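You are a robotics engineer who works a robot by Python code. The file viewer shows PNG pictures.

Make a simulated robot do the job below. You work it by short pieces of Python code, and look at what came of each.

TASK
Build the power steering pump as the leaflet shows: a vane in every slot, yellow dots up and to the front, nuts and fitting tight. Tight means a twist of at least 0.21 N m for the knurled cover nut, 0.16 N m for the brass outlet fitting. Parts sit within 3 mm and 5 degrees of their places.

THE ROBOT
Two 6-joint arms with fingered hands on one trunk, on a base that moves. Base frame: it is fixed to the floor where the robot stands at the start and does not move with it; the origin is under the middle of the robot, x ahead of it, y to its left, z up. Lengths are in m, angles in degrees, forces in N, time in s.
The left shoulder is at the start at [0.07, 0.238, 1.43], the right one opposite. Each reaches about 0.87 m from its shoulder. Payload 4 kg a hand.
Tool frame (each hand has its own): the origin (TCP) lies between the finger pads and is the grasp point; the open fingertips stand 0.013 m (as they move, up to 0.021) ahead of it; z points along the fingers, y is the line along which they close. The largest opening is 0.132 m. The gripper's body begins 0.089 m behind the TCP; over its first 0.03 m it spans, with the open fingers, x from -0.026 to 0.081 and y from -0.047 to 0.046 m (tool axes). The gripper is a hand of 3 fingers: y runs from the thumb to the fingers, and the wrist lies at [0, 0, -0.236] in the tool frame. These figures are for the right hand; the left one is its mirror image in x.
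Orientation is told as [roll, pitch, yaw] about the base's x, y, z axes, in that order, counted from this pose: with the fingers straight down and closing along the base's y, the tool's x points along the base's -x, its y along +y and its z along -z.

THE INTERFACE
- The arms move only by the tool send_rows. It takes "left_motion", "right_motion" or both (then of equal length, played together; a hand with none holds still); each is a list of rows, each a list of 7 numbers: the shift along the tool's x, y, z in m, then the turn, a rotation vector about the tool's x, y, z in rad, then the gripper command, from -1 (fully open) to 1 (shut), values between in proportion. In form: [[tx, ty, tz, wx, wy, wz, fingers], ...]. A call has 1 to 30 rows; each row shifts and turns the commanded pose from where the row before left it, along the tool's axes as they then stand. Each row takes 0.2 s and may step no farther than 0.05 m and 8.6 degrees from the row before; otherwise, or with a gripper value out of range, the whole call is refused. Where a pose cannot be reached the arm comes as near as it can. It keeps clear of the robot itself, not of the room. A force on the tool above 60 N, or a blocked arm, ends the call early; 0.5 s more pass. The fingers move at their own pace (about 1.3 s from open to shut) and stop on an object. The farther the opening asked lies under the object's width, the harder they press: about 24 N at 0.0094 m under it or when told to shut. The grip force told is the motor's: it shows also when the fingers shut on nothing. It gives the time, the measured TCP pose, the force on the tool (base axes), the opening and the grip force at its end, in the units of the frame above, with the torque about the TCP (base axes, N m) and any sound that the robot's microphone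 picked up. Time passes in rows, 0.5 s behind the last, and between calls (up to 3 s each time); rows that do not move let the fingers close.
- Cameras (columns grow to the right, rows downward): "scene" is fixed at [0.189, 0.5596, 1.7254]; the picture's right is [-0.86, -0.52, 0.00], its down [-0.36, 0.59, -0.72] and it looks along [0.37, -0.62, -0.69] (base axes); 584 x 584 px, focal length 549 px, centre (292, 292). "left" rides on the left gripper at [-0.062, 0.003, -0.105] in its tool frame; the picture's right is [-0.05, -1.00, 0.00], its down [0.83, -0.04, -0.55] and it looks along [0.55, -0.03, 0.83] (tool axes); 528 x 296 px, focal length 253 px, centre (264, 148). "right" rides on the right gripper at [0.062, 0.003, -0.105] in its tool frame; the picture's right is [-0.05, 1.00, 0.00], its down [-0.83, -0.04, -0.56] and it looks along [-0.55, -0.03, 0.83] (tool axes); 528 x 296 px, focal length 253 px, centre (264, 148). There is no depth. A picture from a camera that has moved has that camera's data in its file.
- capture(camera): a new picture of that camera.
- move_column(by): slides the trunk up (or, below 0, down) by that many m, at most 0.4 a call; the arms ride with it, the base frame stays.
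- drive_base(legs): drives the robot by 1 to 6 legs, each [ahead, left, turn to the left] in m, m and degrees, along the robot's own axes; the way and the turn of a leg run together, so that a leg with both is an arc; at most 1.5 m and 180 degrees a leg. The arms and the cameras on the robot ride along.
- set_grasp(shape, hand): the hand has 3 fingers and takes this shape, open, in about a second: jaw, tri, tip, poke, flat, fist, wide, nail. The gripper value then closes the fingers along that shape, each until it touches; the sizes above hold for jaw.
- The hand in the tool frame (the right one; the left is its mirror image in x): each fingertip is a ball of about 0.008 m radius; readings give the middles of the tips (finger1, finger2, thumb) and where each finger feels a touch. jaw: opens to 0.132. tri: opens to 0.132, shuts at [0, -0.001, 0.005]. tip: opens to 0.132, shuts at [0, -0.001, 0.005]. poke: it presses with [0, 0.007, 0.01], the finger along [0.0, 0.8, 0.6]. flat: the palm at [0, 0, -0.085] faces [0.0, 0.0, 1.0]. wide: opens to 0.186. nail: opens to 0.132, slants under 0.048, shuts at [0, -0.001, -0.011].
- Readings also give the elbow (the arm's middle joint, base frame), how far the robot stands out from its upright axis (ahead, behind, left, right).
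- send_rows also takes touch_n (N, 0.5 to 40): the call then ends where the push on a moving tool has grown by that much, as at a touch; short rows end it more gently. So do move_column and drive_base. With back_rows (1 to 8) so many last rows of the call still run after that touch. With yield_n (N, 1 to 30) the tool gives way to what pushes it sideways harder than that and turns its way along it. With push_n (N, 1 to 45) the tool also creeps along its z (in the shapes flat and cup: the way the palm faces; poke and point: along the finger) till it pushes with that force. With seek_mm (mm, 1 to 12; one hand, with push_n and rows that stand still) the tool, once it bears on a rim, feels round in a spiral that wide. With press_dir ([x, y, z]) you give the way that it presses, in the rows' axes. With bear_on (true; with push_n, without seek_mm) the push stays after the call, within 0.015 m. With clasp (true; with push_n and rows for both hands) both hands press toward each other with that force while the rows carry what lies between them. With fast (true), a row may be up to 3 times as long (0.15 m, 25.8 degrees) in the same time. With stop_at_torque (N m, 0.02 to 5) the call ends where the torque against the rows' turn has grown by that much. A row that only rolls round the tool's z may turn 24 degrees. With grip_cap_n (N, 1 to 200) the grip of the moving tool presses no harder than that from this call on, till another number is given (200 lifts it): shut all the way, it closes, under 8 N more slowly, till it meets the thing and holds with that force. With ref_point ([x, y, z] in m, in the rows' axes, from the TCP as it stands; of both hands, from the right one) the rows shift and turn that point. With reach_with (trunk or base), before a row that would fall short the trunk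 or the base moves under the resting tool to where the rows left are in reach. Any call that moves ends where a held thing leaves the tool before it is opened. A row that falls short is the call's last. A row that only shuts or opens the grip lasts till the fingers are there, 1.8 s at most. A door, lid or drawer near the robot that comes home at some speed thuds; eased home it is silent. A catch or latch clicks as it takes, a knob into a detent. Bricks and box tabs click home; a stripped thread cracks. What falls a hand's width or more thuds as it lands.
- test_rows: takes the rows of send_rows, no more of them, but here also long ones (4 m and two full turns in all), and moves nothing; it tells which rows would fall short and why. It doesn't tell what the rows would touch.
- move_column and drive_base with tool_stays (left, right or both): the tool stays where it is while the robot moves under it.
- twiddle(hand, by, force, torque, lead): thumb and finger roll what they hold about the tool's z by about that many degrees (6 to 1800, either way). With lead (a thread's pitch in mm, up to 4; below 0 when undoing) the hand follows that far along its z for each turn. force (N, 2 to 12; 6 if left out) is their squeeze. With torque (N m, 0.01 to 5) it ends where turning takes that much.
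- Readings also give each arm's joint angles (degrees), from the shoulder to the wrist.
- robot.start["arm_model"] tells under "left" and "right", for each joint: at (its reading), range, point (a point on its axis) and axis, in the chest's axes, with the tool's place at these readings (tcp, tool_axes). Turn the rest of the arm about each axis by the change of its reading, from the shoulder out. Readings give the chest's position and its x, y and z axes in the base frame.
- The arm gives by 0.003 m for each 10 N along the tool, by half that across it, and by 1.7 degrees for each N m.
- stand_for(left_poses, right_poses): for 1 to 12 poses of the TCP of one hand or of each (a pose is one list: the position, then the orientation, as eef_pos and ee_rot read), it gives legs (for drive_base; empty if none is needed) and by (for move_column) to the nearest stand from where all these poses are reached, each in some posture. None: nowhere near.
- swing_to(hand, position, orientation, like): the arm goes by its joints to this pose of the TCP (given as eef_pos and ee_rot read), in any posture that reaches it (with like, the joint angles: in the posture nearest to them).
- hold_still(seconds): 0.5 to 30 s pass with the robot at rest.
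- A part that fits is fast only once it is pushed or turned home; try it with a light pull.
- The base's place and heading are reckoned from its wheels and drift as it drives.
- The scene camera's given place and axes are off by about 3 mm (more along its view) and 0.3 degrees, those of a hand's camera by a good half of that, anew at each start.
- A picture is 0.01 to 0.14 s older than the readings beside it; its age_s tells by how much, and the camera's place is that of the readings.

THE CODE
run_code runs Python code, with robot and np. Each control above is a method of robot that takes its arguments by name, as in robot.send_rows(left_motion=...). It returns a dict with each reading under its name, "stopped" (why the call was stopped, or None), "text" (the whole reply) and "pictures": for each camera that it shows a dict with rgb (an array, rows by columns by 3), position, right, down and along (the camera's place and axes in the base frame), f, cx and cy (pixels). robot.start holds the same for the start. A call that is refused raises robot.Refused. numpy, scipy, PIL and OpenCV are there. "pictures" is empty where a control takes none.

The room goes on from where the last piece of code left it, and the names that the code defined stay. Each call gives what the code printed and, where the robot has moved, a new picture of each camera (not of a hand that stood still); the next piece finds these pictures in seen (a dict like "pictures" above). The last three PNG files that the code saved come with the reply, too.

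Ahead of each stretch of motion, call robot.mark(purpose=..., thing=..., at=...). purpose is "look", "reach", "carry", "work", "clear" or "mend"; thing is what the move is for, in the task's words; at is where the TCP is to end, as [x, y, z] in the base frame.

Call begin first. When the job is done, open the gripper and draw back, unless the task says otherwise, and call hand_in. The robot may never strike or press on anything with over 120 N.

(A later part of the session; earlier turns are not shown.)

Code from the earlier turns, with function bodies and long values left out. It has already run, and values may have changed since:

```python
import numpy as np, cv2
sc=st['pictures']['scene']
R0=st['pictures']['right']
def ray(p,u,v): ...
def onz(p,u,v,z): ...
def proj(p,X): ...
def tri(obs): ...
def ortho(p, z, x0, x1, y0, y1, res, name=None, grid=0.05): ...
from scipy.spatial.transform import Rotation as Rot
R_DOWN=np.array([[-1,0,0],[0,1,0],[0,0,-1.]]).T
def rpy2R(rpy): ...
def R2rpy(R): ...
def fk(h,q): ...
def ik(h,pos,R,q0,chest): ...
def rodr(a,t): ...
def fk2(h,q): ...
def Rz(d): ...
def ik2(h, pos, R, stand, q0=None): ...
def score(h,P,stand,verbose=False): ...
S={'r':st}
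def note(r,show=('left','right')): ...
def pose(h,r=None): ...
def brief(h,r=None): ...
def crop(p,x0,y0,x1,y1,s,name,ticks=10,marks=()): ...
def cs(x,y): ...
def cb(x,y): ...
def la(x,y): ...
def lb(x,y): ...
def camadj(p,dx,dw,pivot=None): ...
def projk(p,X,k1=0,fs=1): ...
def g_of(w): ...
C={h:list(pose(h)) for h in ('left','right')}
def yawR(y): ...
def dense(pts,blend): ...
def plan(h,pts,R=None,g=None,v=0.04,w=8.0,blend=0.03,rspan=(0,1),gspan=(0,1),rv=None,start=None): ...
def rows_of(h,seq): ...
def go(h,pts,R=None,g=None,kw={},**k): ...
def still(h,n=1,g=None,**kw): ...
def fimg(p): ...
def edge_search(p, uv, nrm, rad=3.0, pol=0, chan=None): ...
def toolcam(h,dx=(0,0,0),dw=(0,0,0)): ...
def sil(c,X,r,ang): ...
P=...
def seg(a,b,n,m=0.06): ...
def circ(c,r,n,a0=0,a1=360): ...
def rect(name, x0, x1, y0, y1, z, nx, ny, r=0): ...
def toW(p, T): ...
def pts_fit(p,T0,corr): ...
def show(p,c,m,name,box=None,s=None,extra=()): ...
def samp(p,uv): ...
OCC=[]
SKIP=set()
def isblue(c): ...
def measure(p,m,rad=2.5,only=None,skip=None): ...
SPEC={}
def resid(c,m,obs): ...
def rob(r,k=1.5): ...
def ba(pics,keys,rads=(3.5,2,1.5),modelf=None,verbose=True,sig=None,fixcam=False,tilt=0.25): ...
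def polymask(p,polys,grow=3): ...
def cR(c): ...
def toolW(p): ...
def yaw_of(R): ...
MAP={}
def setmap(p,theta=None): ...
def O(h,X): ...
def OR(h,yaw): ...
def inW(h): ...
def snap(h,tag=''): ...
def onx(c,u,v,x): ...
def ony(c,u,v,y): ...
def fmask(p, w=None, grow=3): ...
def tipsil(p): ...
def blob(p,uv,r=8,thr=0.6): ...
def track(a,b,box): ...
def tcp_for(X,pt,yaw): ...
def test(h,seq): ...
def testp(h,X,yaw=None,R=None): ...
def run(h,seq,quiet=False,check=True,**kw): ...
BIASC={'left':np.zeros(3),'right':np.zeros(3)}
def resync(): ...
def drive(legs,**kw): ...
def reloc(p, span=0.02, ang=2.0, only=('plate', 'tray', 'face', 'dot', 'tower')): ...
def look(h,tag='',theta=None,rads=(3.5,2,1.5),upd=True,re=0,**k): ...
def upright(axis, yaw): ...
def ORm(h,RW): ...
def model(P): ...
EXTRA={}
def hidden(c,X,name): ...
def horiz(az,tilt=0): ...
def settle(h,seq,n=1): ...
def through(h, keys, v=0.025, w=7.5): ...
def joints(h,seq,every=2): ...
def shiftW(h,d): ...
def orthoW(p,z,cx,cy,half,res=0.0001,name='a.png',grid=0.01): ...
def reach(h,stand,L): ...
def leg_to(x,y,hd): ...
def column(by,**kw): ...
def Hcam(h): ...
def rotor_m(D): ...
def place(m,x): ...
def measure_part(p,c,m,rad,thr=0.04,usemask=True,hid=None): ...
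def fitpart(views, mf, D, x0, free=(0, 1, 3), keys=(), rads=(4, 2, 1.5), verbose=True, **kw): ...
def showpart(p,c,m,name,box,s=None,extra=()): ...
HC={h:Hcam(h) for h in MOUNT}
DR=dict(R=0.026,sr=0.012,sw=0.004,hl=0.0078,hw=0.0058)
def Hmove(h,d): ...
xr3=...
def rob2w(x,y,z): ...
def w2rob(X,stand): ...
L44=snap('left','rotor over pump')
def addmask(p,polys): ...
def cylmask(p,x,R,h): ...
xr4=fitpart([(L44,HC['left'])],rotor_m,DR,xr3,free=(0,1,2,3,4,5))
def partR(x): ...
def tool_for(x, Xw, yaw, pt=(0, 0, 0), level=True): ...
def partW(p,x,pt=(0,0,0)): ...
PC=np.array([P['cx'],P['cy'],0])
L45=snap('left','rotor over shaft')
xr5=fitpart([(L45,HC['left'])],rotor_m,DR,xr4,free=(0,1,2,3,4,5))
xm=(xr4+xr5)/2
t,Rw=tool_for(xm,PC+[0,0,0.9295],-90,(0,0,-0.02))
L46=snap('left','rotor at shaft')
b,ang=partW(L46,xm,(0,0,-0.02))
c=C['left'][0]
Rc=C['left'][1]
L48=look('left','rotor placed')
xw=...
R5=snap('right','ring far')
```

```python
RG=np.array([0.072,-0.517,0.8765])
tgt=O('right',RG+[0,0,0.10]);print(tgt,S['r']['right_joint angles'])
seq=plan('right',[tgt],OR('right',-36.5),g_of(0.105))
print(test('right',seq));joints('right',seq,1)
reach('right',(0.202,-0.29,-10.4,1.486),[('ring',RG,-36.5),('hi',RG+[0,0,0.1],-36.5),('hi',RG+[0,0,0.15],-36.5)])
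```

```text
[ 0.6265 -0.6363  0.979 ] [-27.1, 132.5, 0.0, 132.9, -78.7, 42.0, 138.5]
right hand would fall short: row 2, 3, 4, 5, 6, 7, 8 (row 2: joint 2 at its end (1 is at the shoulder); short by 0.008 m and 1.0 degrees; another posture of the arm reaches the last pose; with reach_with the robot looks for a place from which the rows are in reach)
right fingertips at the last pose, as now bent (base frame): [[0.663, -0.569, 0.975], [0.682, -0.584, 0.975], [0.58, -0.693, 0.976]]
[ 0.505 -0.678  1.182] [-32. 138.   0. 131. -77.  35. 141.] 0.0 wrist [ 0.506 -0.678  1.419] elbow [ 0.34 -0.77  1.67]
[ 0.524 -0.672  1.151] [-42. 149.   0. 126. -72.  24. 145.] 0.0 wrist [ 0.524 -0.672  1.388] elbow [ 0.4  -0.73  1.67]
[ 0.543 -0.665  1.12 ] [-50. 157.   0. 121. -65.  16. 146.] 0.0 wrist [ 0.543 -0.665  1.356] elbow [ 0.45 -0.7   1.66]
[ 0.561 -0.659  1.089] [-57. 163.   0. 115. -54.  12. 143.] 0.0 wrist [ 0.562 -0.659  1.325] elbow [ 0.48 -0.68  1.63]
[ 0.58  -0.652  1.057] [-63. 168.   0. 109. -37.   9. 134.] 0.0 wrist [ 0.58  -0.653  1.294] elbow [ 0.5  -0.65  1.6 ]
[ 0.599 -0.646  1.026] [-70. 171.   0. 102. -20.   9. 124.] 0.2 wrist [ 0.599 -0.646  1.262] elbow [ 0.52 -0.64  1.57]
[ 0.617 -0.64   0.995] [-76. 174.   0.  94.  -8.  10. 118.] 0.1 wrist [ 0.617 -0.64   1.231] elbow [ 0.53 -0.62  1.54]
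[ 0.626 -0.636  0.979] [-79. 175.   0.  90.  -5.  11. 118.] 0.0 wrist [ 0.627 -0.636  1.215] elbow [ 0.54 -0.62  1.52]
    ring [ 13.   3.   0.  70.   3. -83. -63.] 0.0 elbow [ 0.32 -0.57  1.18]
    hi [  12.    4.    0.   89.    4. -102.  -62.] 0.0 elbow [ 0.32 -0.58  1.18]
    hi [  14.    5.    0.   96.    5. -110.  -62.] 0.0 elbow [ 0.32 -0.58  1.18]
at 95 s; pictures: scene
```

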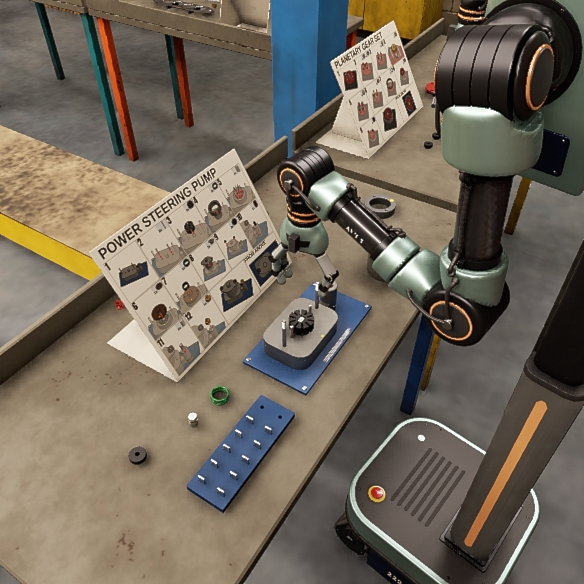

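```python
q0=np.array(S['r']['right_joint angles']);tgt=O('right',RG+[0,0,0.145])
q1,e,mg,_=ik2('right',tgt,OR('right',-36.5),(0.202,-0.29,-10.4,1.486));print(q1)
for s in np.linspace(0,1,11):
    p_,R_,pts,_=fk2('right',q0+(q1-q0)*s);Rb=Rz(-10.4);cc=np.array([0.202,-0.29,1.486])
    print(round(s,1),(Rb@p_+cc).round(2),'z',(Rb@R_[:,2]).round(2),'wrist',(Rb@pts[5]+cc).round(2),'elbow',(Rb@pts[3]+cc).round(2))
print(onz(sc['W'],368,158,0.86),onz(sc['W'],423,107,0.86),onz(sc['W'],318,144,0.86))
```

```text
[  13.698     4.7083    0.       95.6795    4.8455 -109.4608  -61.4391]
0.0 [ 0.49 -0.68  1.2 ] z [ 0.  0. -1.] wrist [ 0.49 -0.68  1.44] elbow [ 0.31 -0.79  1.67]
0.1 [ 0.58 -0.64  1.23] z [ 0.34  0.33 -0.88] wrist [ 0.5  -0.71  1.44] elbow [ 0.26 -0.83  1.62]
0.2 [ 0.66 -0.64  1.3 ] z [ 0.68  0.45 -0.58] wrist [ 0.5  -0.74  1.43] elbow [ 0.23 -0.85  1.57]
0.3 [ 0.71 -0.69  1.37] z [ 0.92  0.34 -0.21] wrist [ 0.49 -0.77  1.42] elbow [ 0.2  -0.86  1.5 ]
0.4 [ 0.73 -0.78  1.42] z [1.   0.03 0.08] wrist [ 0.5  -0.79  1.4 ] elbow [ 0.19 -0.85  1.43]
0.5 [ 0.72 -0.88  1.41] z [ 0.92 -0.35  0.18] wrist [ 0.5  -0.79  1.37] elbow [ 0.19 -0.83  1.37]
0.6 [ 0.69 -0.95  1.35] z [ 0.74 -0.67  0.04] wrist [ 0.51 -0.79  1.34] elbow [ 0.2  -0.8   1.31]
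0.7 [ 0.66 -0.96  1.24] z [ 0.54 -0.8  -0.27] wrist [ 0.53 -0.77  1.31] elbow [ 0.22 -0.76  1.25]
0.8 [ 0.64 -0.91  1.13] z [ 0.34 -0.7  -0.63] wrist [ 0.56 -0.74  1.28] elbow [ 0.25 -0.71  1.21]
0.9 [ 0.63 -0.79  1.05] z [ 0.18 -0.4  -0.9 ] wrist [ 0.59 -0.69  1.26] elbow [ 0.29 -0.65  1.19]
1.0 [ 0.63 -0.64  1.02] z [ 0. -0. -1.] wrist [ 0.63 -0.64  1.26] elbow [ 0.32 -0.58  1.18]
[ 0.2218 -0.7442  0.86  ] [ 0.2172 -1.1628  0.86  ] [ 0.3964 -0.7374  0.86  ]
at 95 s; pictures: none, as the robot has not moved
```

```python
robot.mark(purpose='reach',thing='cam ring',at=list(O('right',RG)))
Rt=OR('right',-36.5)
r=note(robot.swing_to(hand='right',position=[float(a) for a in tgt],orientation=[float(a) for a in R2rpy(Rt)],like=[float(a) for a in q1]))
brief('right');print(r['right_joint angles'],r['text'].split('\n')[-3:])
C['right']=[tgt.copy(),Rt];BIASC['right']=np.zeros(3)
R6=snap('right','ring hi');R6['mask']=R0['mask']
crop(R6,130,0,400,200,5,'a.png',marks=[proj(R6['W'],circ((0.072,-0.517,0.880),0.0428,40,0,359)[0])]);
```

```text
t 103.0 right [ 0.6268 -0.6363  1.0245] [0.1, 0.1, -38.3] F [0.0, 0.1, -0.2] T [0.02, 0.02, -0.04] w 0.1321 g 0.0 stop: None
[13.4, 5.3, 0.0, 96.8, 5.6, -110.2, -61.3] ['stands out: [0.537, 0.265, 0.293, 0.346]', 'chest position: [0.2048, -0.2883, 1.4838]', 'chest axes: [[0.9836, -0.1806, -0.0017], [0.1806, 0.9836, 0.0001], [0.0017, -0.0004, 1.0]]']
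at 103 s; pictures: scene, right, a.png
```

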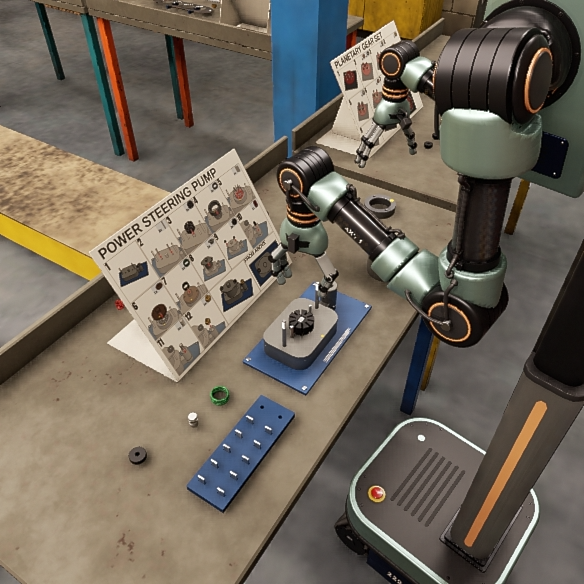

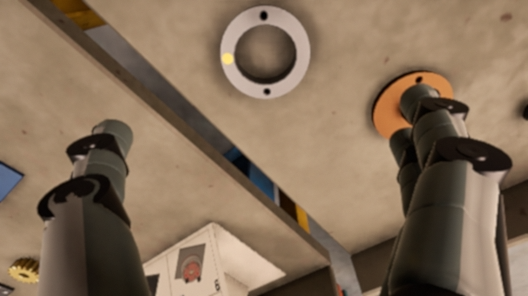

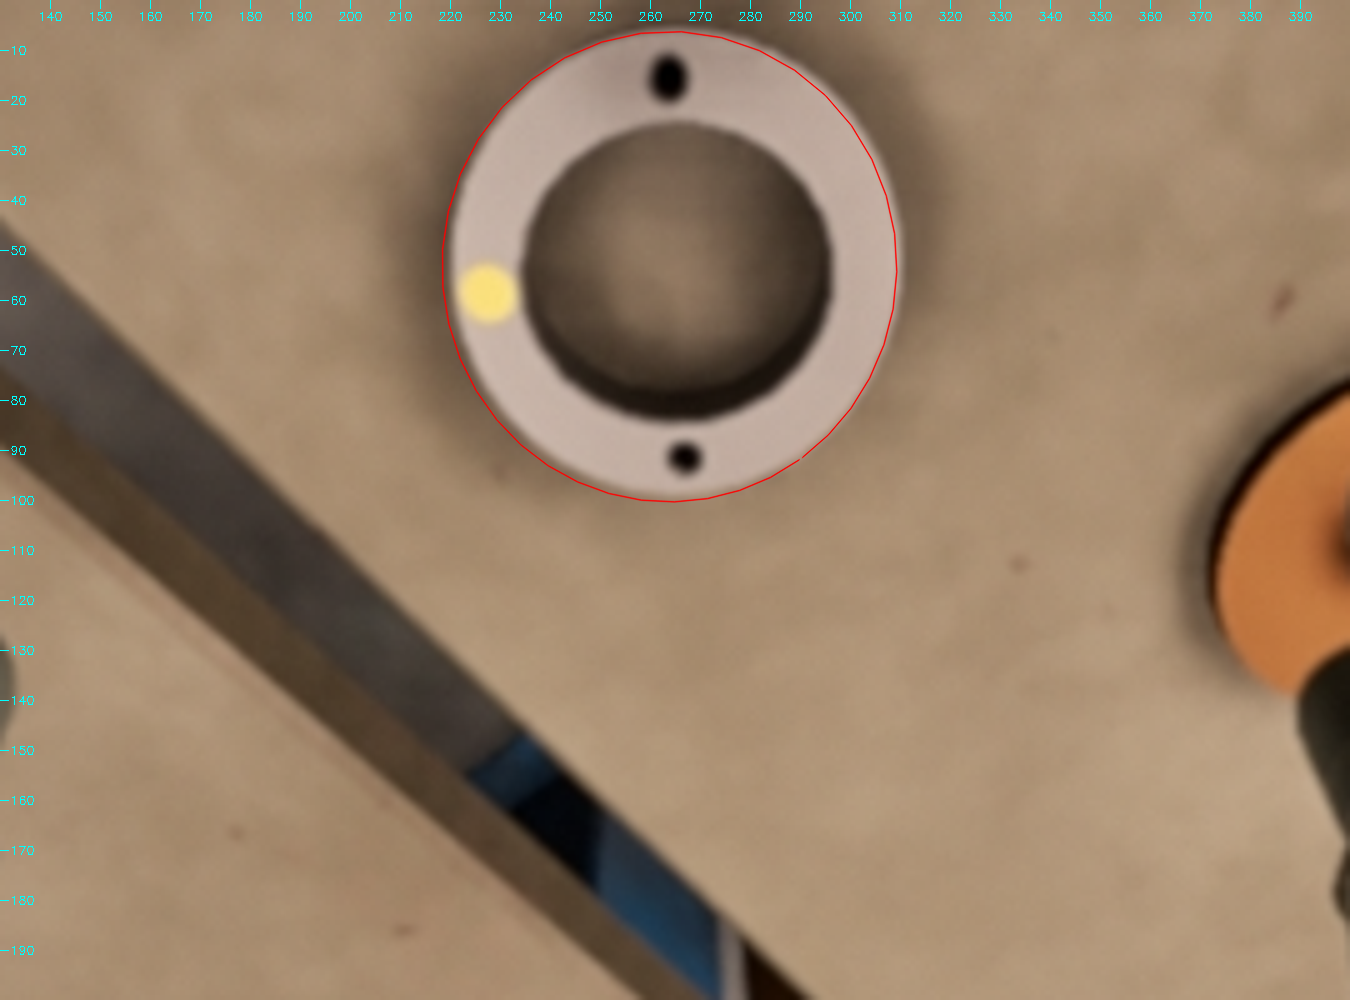

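```python
def ell(c,a,b,n):
    t=np.linspace(0,2*np.pi,n,endpoint=False);T=np.stack([-a*np.sin(t),b*np.cos(t),0*t],1)
    return np.array(c)+np.stack([a*np.cos(t),b*np.sin(t),0*t],1),T/np.linalg.norm(T,axis=1)[:,None]
def ring_m(D):
    return {'out':(*circ((0,0,0),D['R'],48),-1,(0,.2,.8)),'in':(*ell((0,0,0),D['a'],D['b'],40),1,(0,.2,.8)),
            'h1':(*circ((D['hy'],0,0),D['hr'],12),1,None),'h2':(*circ((-D['hy'],0,0),D['hr'],12),1,None),'dot':(*circ((0,-D['dy'],0),D['dr'],12),1,(-.2,0,1))}
DG=dict(R=0.0428,a=0.0268,b=0.0293,hy=0.0346,hr=0.0036,dy=0.036,dr=0.0055)
xg=fitpart([(R6,R6['W'])],ring_m,DG,[0.072,-0.517,0.880,-36.5],keys=('R','a','b','hy','hr','dy','dr'))
RG=np.r_[xg[:2],0.8765]
r=run('right',settle('right',plan('right',[O('right',RG+[0,0,0.035])],OR('right',xg[3]),g_of(0.104),gspan=(0,0.4))))
R7=snap('right','ring low');fmask(R7)
x0=partW
xg2=fitpart([(R7,HC['right'])],ring_m,DG,[0,0,-0.0315,0],free=(0,1,2,3),rads=(6,3,1.5))
showpart(R7,HC['right'],place(ring_m(DG),xg2),'a.png',(90,20,450,200),extra=tipsil(R7))
```

```text
part [  71.96 -515.17  880.  ] [-36.5   0.    0. ] n 124 med px 0.15 sd [0.04 0.04 0.12 0.04 0.09 0.07 0.08 0.06 0.13 0.09] {'R': 42.12, 'a': 27.35, 'b': 29.3, 'hy': 34.49, 'hr': 3.24, 'dy': 35.96, 'dr': 4.26}
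t 104.4 right [ 0.6254 -0.6337  0.9131] [0.1, 0.1, -38.3] F [1.1, 0.2, 0.0] T [0.02, -0.03, 0.0] w 0.1001 g 0.1 stop: None
   meas-cmd mm [-1.1  0.8 -0.9] deg [0.14 0.02 0.17] q [11.3, 3.7, 0.0, 79.8, 3.8, -91.1, -62.6]
part [  1.05   0.5  -32.74] [-0.06  0.    0.  ] n 119 med px 0.40 sd [0.05 0.03 0.09 0.09] {}
at 104 s; pictures: scene, right, a.png
```

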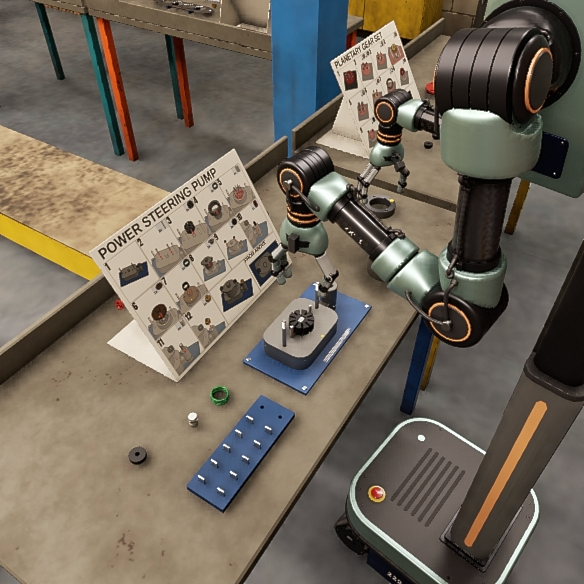

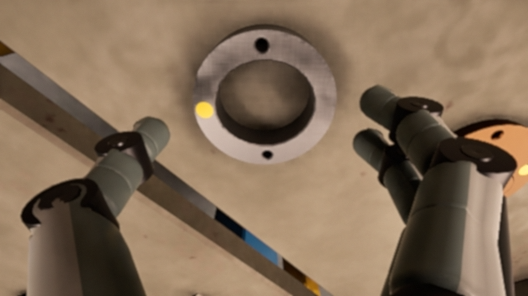

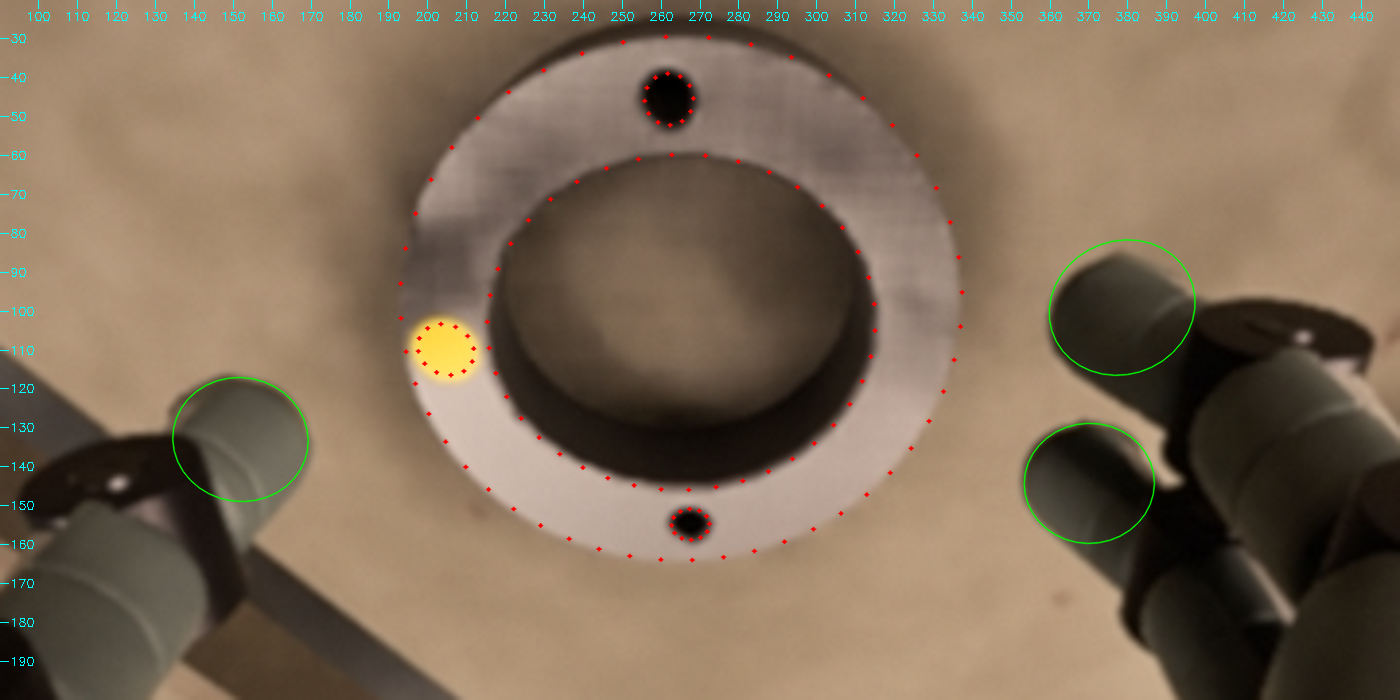

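```python
DG['hy']=0.0346
xg2=fitpart([(R7,HC['right'])],ring_m,DG,xg2,free=(0,1,2,3),keys=('R','a','b','hr','dy','dr'),rads=(3,2,1.5))
t=Hmove('right',[xg2[0],xg2[1]+0.0006,xg2[2]-0.0045]);Rt=Rz(xg2[3])@C['right'][1]
r=run('right',settle('right',plan('right',[t+[0,0,0.02],t],Rt,v=0.015,rspan=(0,0.5))))
R8=snap('right','at ring');fmask(R8)
xg3=fitpart([(R8,HC['right'])],ring_m,DG,[0,-0.0006,0.0045,0],free=(0,1,2,3),rads=(6,3,1.5))
if np.hypot(xg3[0],xg3[1])<0.003:
    r=still('right',1,g=1.0,grip_cap_n=20);print(r['right_fingertips'],r.get('right_touch'))
    R9=snap('right','ring gripped');fmask(R9)
    xg4=fitpart([(R9,HC['right'])],ring_m,DG,xg3,free=(0,1,2,3),keys=('R','a','b','hr','dy','dr'),rads=(5,2,1.5))
    showpart(R9,HC['right'],place(ring_m(DG),xg4),'a.png',(120,20,420,220),extra=tipsil(R9))
```

```text
part [  0.89   0.31 -32.27] [0.1 0.  0. ] n 117 med px 0.26 sd [0.11 0.03 0.24 0.09 0.08 0.08 0.09 0.05 0.1  0.05] {'R': 41.89, 'a': 27.58, 'b': 29.45, 'hr': 3.53, 'dy': 35.72, 'dr': 4.49}
t 105.6 right [ 0.6282 -0.634   0.8765] [0.1, 0.1, -38.3] F [0.9, -0.1, 0.4] T [0.02, 0.03, 0.01] w 0.1008 g 0.0 stop: None
   meas-cmd mm [ 0.4  0.3 -0.7] deg [0.14 0.02 0.07] q [12.7, 3.2, 0.0, 70.9, 3.3, -83.8, -63.0]
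part [-0.8  -1.7   5.32] [0.37 0.   0.  ] n 109 med px 0.35 sd [0.03 0.02 0.06 0.09] {}
t 107.4 right [ 0.628  -0.634   0.8764] [0.2, 0.2, -38.3] F [1.8, 2.0, 0.4] T [0.04, -0.01, 0.0] w 0.0744 g 19.6 stop: None
   meas-cmd mm [ 0.2  0.3 -0.8] deg [0.28 0.03 0.07] q [12.7, 3.3, 0.0, 71.0, 3.4, -83.8, -63.1]
[[0.0116, 0.0453, 0.0051], [-0.0122, 0.0453, 0.0039], [-0.0003, -0.048, 0.0037]] [[0.0099, 0.0405, 0.0052], [-0.0104, 0.0382, 0.0058], [-0.0007, -0.0418, 0.0037]]
part [-0.65 -1.66  5.6 ] [-0.13  0.    0.  ] n 82 med px 0.18 sd [0.1  0.03 0.16 0.09 0.07 0.07 0.07 0.05 0.36 0.3 ] {'R': 41.91, 'a': 27.7, 'b': 29.76, 'hr': 3.73, 'dy': 35.83, 'dr': 4.86}
at 107 s; pictures: scene, right, a.png
```

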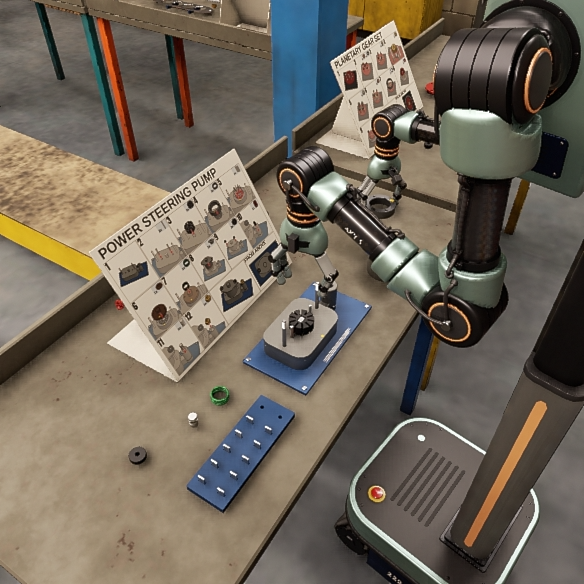

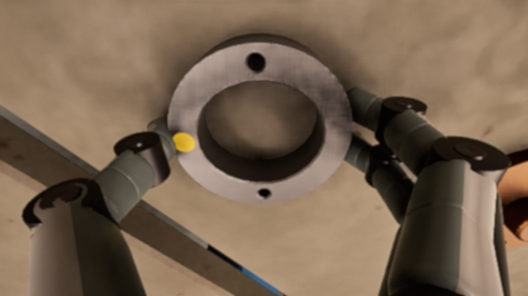

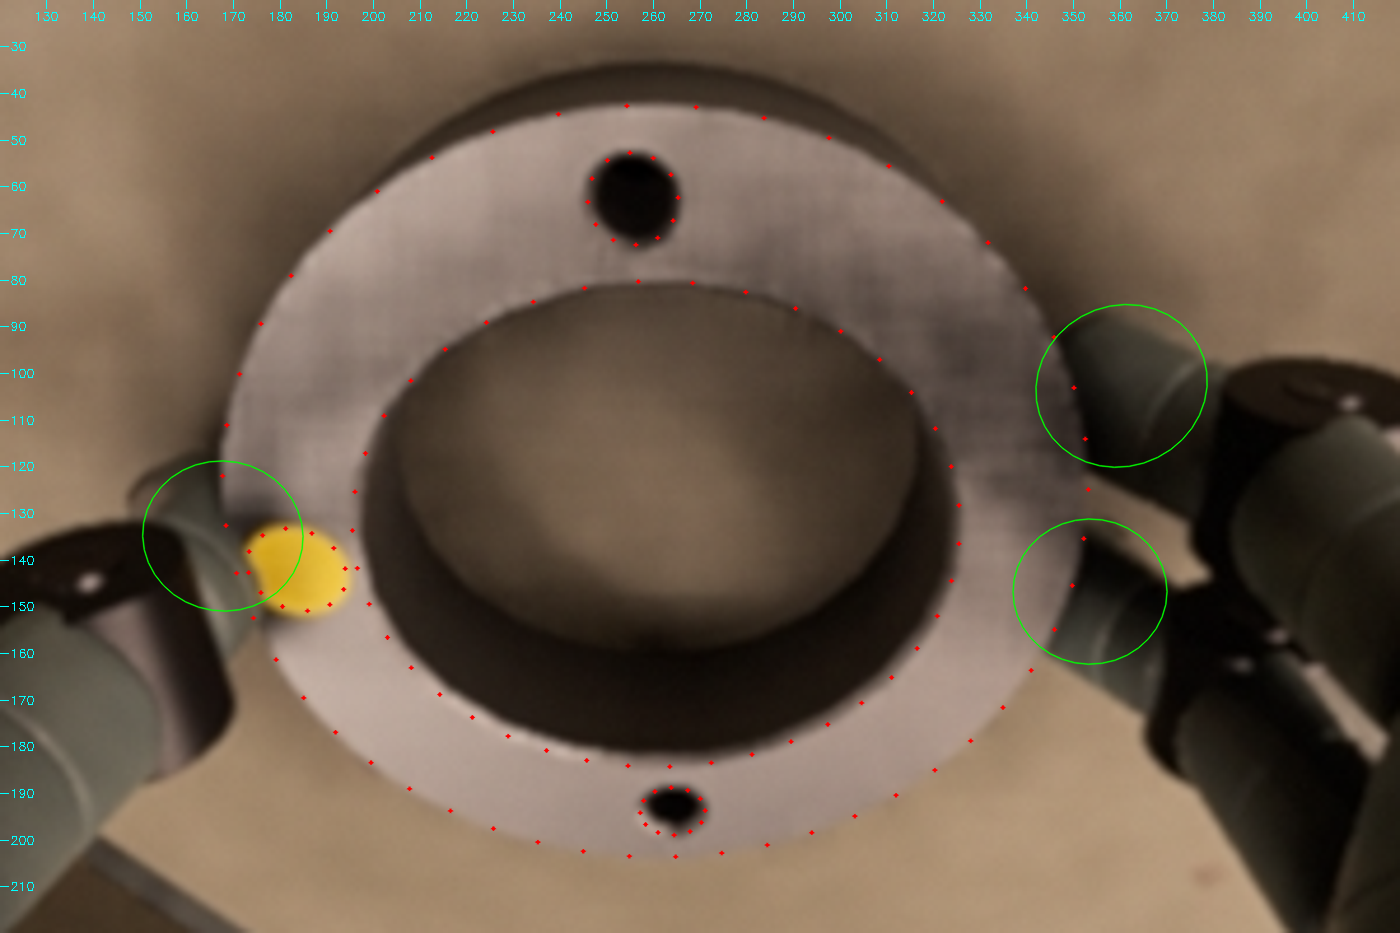

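```python
robot.mark(purpose='carry',thing='cam ring',at=list(O('right',(0,0.0012,0.923))))
SB=(0.198,0.063,10);hd=S['r']['robot x, y, heading'][2]
pr=w2rob(O('right',(0,0.0012,1.015)),SB);print(pr)
c=C['right'][0]
r=go('right',[c+[0,0,0.07],rob2w(*pr)],yawR(-92-SB[2]+hd),v=0.035,blend=0.05,rspan=(0.12,1))
r=drive([leg_to(*SB)]);print(r.get('right_touch'))
R10=snap('right','ring over pump')
xg5=fitpart([(R10,HC['right'])],ring_m,DG,xg4,free=(0,1,2,3,4,5),rads=(4,2,1.5))
showpart(R10,HC['right'],place(ring_m(DG),xg5),'b.png',(120,20,420,220))
def ringmask(p,x,R,r,h):
    c=HC[p['cam']];mk=np.zeros(p['rgb'].shape[:2],np.uint8);x=np.array(x[:3])
    cv2.fillPoly(mk,[cv2.convexHull(np.int32(np.r_[proj(c,circ(x,R+0.002,40)[0]),proj(c,circ(x-[0,0,h],R+0.002,40)[0])]))],1)
    if r:
        a=np.zeros_like(mk);b=np.zeros_like(mk);cv2.fillPoly(a,[np.int32(proj(c,circ(x,r-0.002,40)[0]))],1);cv2.fillPoly(b,[np.int32(proj(c,circ(x-[0,0,h],r-0.002,40)[0]))],1);mk[(a&b)>0]=0
    p['mask']=p['mask']|mk
fmask(R10);ringmask(R10,xg5,0.042,0.0275,0.02);R10['skip']=set(SKIP);reloc(R10,0.02);ba([R10],[]);setmap(R10)
show(R10,R10['W'],model(P),'a.png');
```

```text
[ 0.3376 -0.2412  1.0175]
t 110.3 right [ 0.4914 -0.59    1.0174] [0.1, 0.0, -112.3] F [0.5, -0.6, -4.1] T [0.0, 0.01, 0.04] w 0.0743 g 20.0 stop: None
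   meas-cmd mm [-0.2 -1.8 -0.1] deg [-0.04 -0.09  0.1 ] q [-12.0, 2.2, 0.0, 123.8, 2.3, -111.7, 13.2]
base [0.1985, 0.0682, 10.6] chest [0.203, 0.0644, 1.4833] stop None
t 112.8 left [0.4833 0.3568 1.0266] [0.2, 0.1, -71.2] F [-0.4, -0.1, -0.5] T [0.04, -0.04, 0.01] w 0.0656 g 0.0 stop: None
t 112.8 right [ 0.5763 -0.1141  1.0159] [0.0, 0.1, -91.4] F [0.6, -1.0, -4.6] T [0.02, 0.01, 0.02] w 0.0743 g 19.8 stop: None
[[0.01, 0.0384, 0.005], [-0.0095, 0.0383, 0.0053], [-0.0001, -0.043, 0.0042]]
part [-0.47 -2.13  4.75] [-0.18 -0.44 -0.53] n 104 med px 0.15 sd [0.03 0.03 0.07 0.07 0.1  0.11] {}
reloc [ 3.0372 -0.002  -0.009  -1.    ]
ring over pump n 39 med px 0.09 pos [   3.88   58.52 1121.27] d [-0.4  2.5  2.7] rot [-0.03 -0.12  0.49] sd [0.42 1.1  0.23]
tool in W [   1.17   -3.34 1016.19] [  0.12   0.07 -89.94] map -1.46 [ 575.22 -110.73   -0.29]
at 113 s; pictures: scene, right, left, b.png, a.png
```

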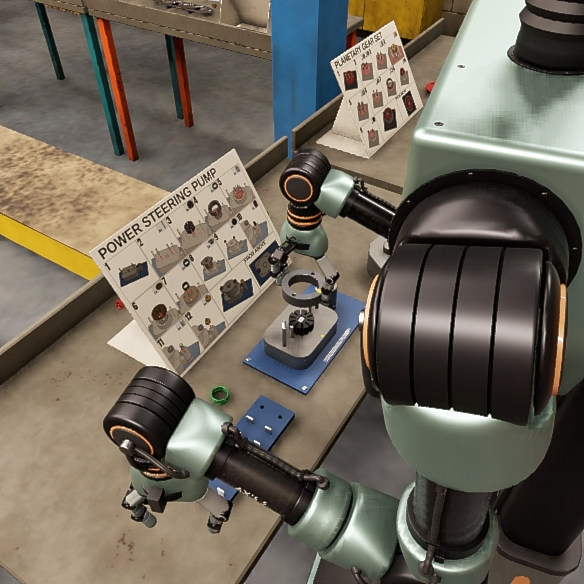

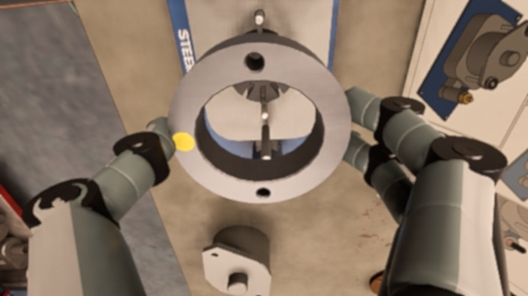

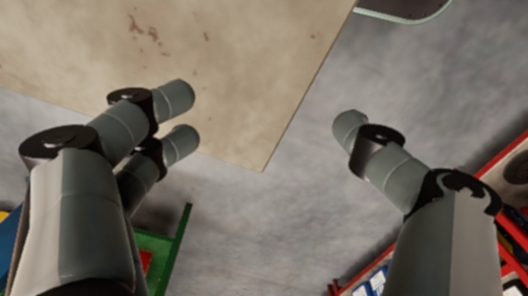

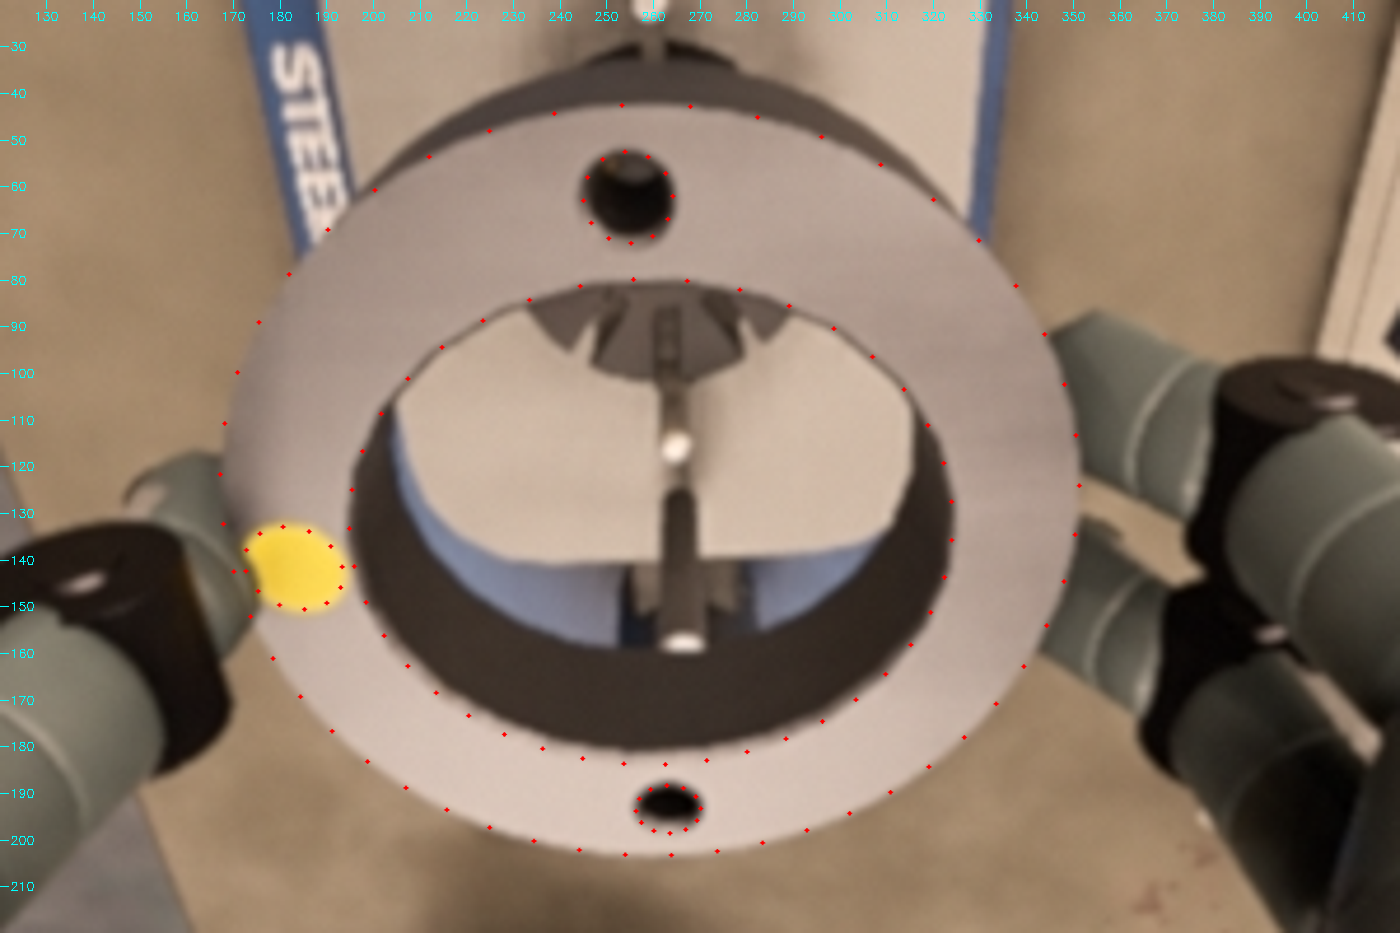

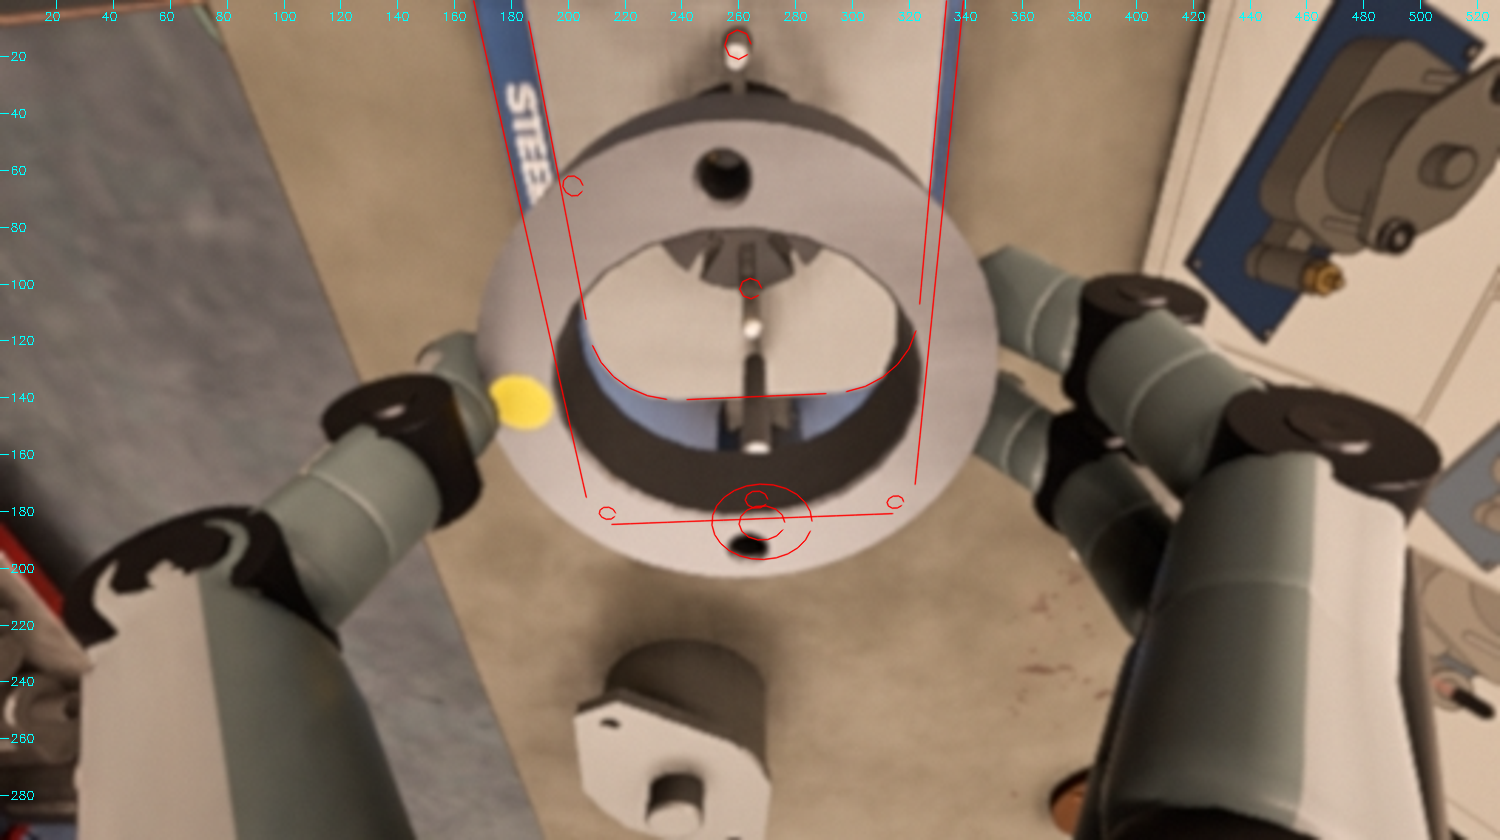

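```python
import inspect
print(DG, DR); print(P); print(OCC); print(SKIP); print(EXTRA.keys(), SPEC)
s1=snap('scene','s_ringhover'); crop(s1,0,0,584,584,2,'a.png',ticks=40)
p=snap('right','R11'); crop(p,0,0,528,296,2.6,'b.png',ticks=40)
print(robot.start['text'][:300])
```

```text
{'R': np.float64(0.04190811994243916), 'a': np.float64(0.0276956782797932), 'b': np.float64(0.0297552300392085), 'hy': 0.0346, 'hr': np.float64(0.003734783149705348), 'dy': np.float64(0.035831784824532135), 'dr': np.float64(0.004857748721997704)} {'R': np.float64(0.025975047799650534), 'sr': np.float64(0.012534283627304781), 'sw': np.float64(0.003969323925805858), 'hl': np.float64(0.007894235972758774), 'hw': np.float64(0.005830148186040088)}
{'zt': 0.86, 'pz': np.float64(0.8675405489178655), 'px0': np.float64(-0.08047182418610581), 'px1': np.float64(0.06870016295547557), 'py0': np.float64(-0.16548152470024483), 'py1': np.float64(0.11321776646654409), 'tz': 0.872, 'tx0': np.float64(-0.08839062068350281), 'tx1': np.float64(-0.011833063243124749), 'ty0': np.float64(0.16291451529636056), 'ty1': np.float64(0.3796109598919844), 'fz': np.float64(0.9075383647812352), 'fx0': np.float64(-0.05412725887668136), 'fx1': np.float64(0.05413802359604056), 'fy0': np.float64(-0.07382071596964208), 'fy1': np.float64(0.07630322374730797), 'fr': np.float64(0.026486767768564103), 'hy': np.float64(0.03459958705176593), 'sy': np.float64(0.06189318363445761), 'sz': np.float64(0.9788829395532033), 'dotx': np.float64(-0.050451609153399184), 'doty': np.float64(0.0013579561374774), 'scz': np.float64(0.869703259068289), 'scin': np.float64(0.00876239900627354), 'vz': np.float64(0.8862628024286738), 'vx0': -0.07, 'vx1': np.float64(-0.029955646215303163), 'vy0': 0.2233, 'vl': np.float64(0.006107325578342134), 'vt': np.float64(0.001585826375352294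), 'dy': np.float64(0.1856014110347815), 'dz': np.float64(0.9075462013387363), 'twx': np.float64(0.00013681568368529423), 'twy': np.float64(-0.10972233397445363), 'twz': np.float64(0.9330780728736631), 'twR': np.float64(0.017364376687963954), 'twr': np.float64(0.007918157753171012), 'cx': np.float64(-9.696955246608875e-06), 'cy': np.float64(0.0012094125319680974), 'hr': np.float64(0.0034600187750654), 'sr': np.float64(0.0028820216479341913), 'thr': np.float64(0.003034337536203528), 'dotr': np.float64(0.0029611527635601035), 'scr': np.float64(0.003723995164415599)}
[('dwl', 0, -0.0334, 0.003, 0.9, 0.9373), ('dwl', 0, 0.0358, 0.003, 0.9, 0.9373), ('rotor', 0, 0.0012, 0.026, 0.9, 0.9275)]
{'holeR', 'dowelF', 'holeL', 'dowelN'}
dict_keys([]) {'hole': (1, None, 0.1, 2), 'thole': (1, None, 0.06, 2), 'stud': (-1, None, 0.08, 3)}
time_s: 0.0
left_eef_pos: [0.4124, 0.4232, 0.9856]
left_ee_rot: [0.0, 0.1, 0.0]
left_ft_force: [0.4, -1.0, -0.7]
left_torque: [0.0, -0.01, 0.02]
left_grip_width: 0.1319
left_gripper_force: 0.0
left_shape: jaw
left_fingertips: [[-0.0117, 0.0732, 0.0051], [0.0119, 0.0736, 0.0045], [0.0, -0.075, 0.0038
at 113 s; pictures: a.png, b.png
```

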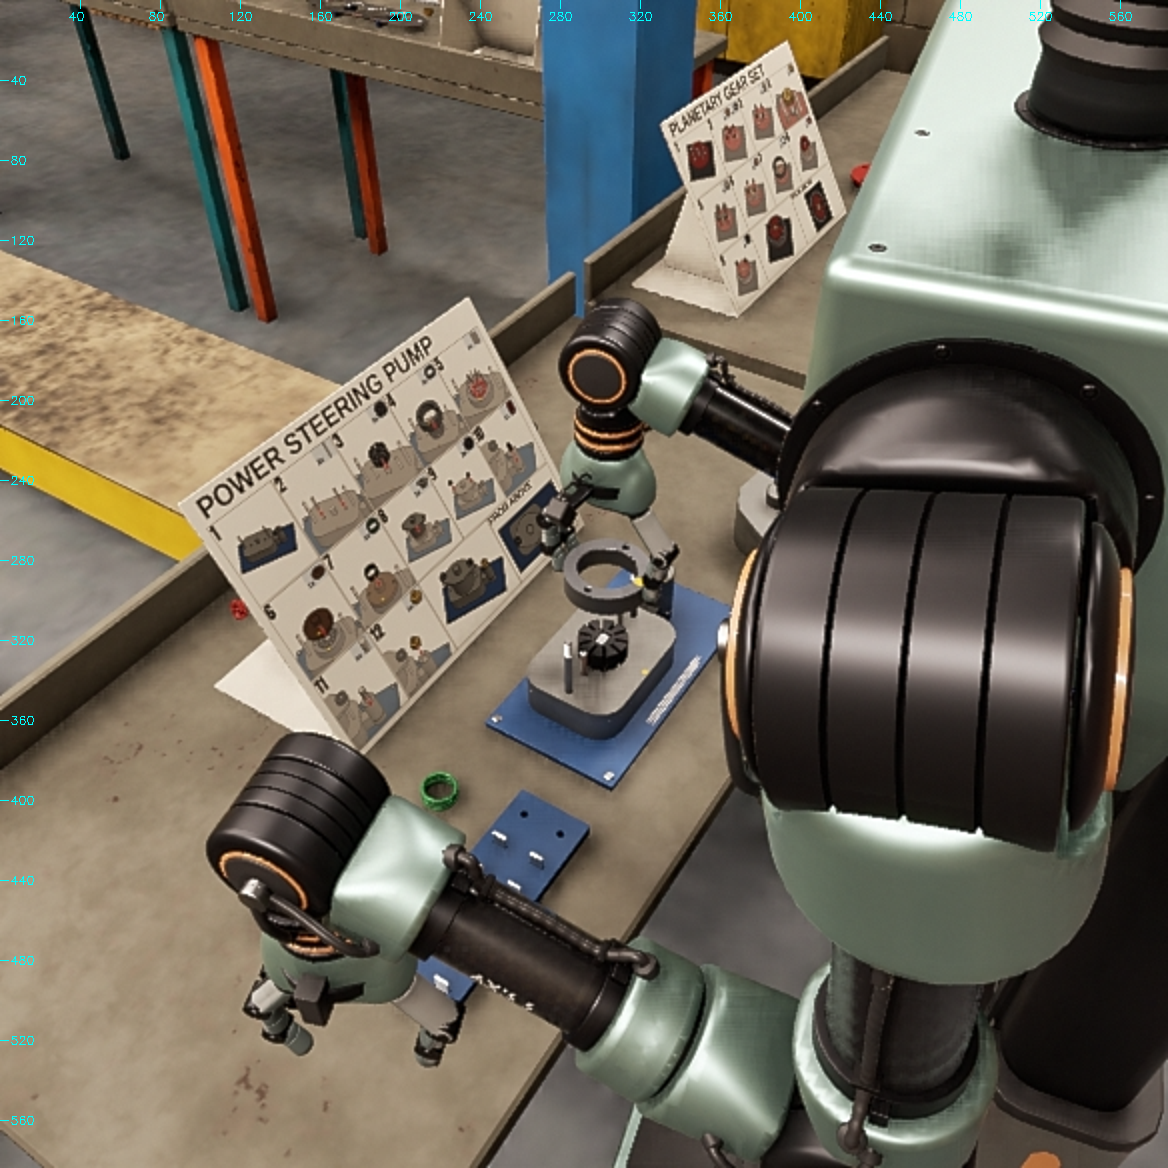

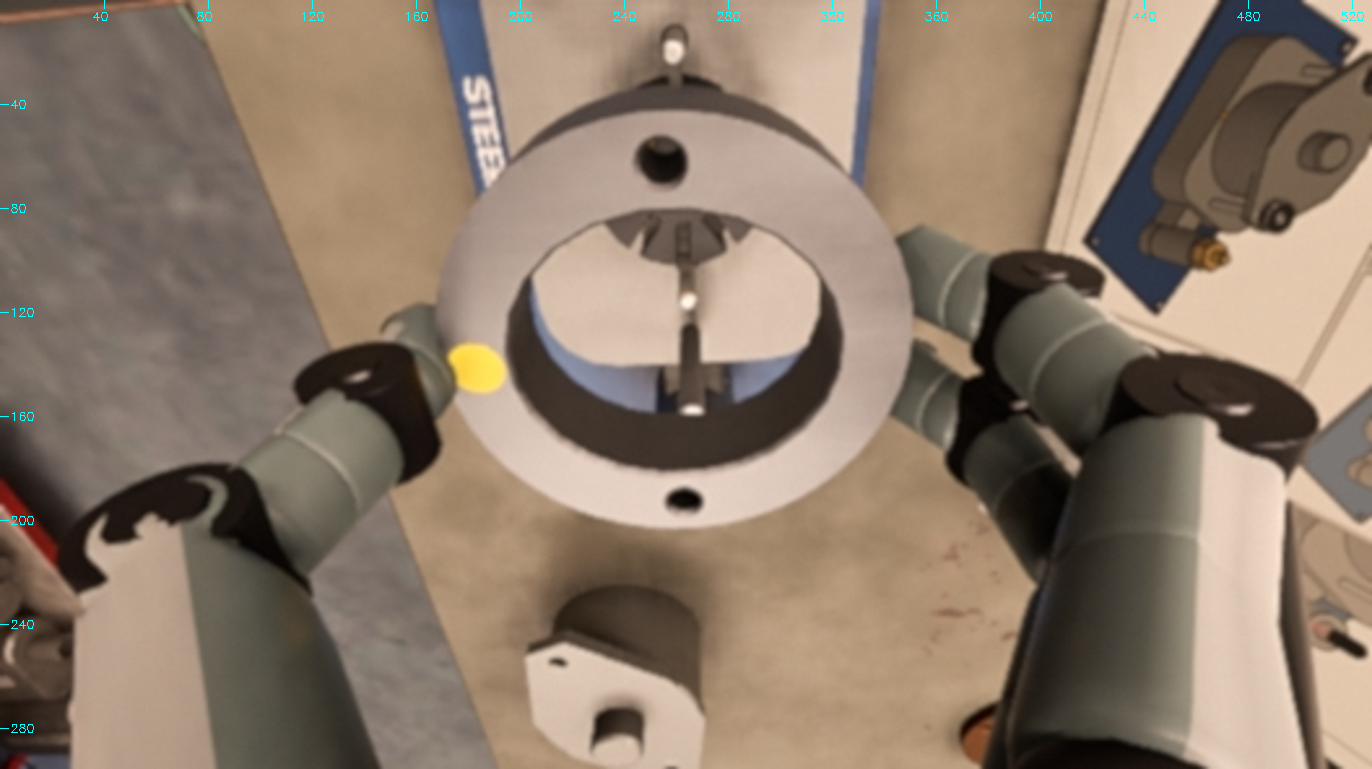

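```python
h='right'
PC3=np.array([PC[0],PC[1],0])
tp,RW=tool_for(xg5,PC3+[0,0,0.9373+0.005],-90,(0,0,-0.02))
print(tp,R2rpy(RW))
robot.mark(purpose='carry',thing='cam ring',at=[float(v) for v in O(h,tp-[0,0,0.035])])
seq=settle(h,plan(h,[O(h,tp)],ORm(h,RW),v=0.02),1)
r=run(h,seq)
p=snap(h,'R12');fmask(p);ringmask(p,xg5,0.042,0.027,0.02);p['skip']=set(SKIP);ba([p],[]);setmap(p)
R12=p
xg6=fitpart([(p,HC[h])],ring_m,dict(DG),xg5,free=(0,1,3),rads=(2,1.5))
print(partW(p,xg6,(0,0,-0.02)))
m=model(P);m['dL']=circ((0,0.0358,0.9373),0.003,10);m['dR']=circ((0,-0.0334,0.9373),0.003,10)
show(p,p['W'],m,'a.png',(100,0,420,240))
```

```text
[0.0022 0.0008 0.9576] [  0.4384   0.5333 -89.8184]
t 114.0 right [ 0.5788 -0.107   0.958 ] [0.4, 0.3, -91.3] F [-0.3, 0.8, -4.6] T [0.01, -0.04, -0.01] w 0.0737 g 20.0 stop: None
   meas-cmd mm [1.4 3.  0.7] deg [-0.23  0.04 -0.02] q [-14.0, 0.8, 0.0, 114.7, 1.0, -100.2, 12.3]
R12 n 93 med px 0.12 pos [   3.74   63.26 1063.43] d [-0.5  1.   0.5] rot [ 0.33 -0.09 -0.1 ] sd [0.13 0.24 0.1 ]
tool in W [  1.71   2.41 957.73] [  0.49   0.63 -89.94] map -1.34 [ 575.63 -112.36   -0.46]
numpy/_core/fromnumeric.py:3860: RuntimeWarning: Mean of empty slice.
  return _methods._mean(a, axis=axis, dtype=dtype,
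numpy/_core/_methods.py:144: RuntimeWarning: invalid value encountered in scalar divide
  ret = ret.dtype.type(ret / rcount)
part [-0.47 -2.13  4.75] [-0.18 -0.44 -0.53] n 0 med px nan sd [20. 20. 20.] {}
(array([-0.0004,  0.0029,  0.9425]), array([  0.0538,   0.0943, -90.12  ]))
at 114 s; pictures: scene, right, a.png
```

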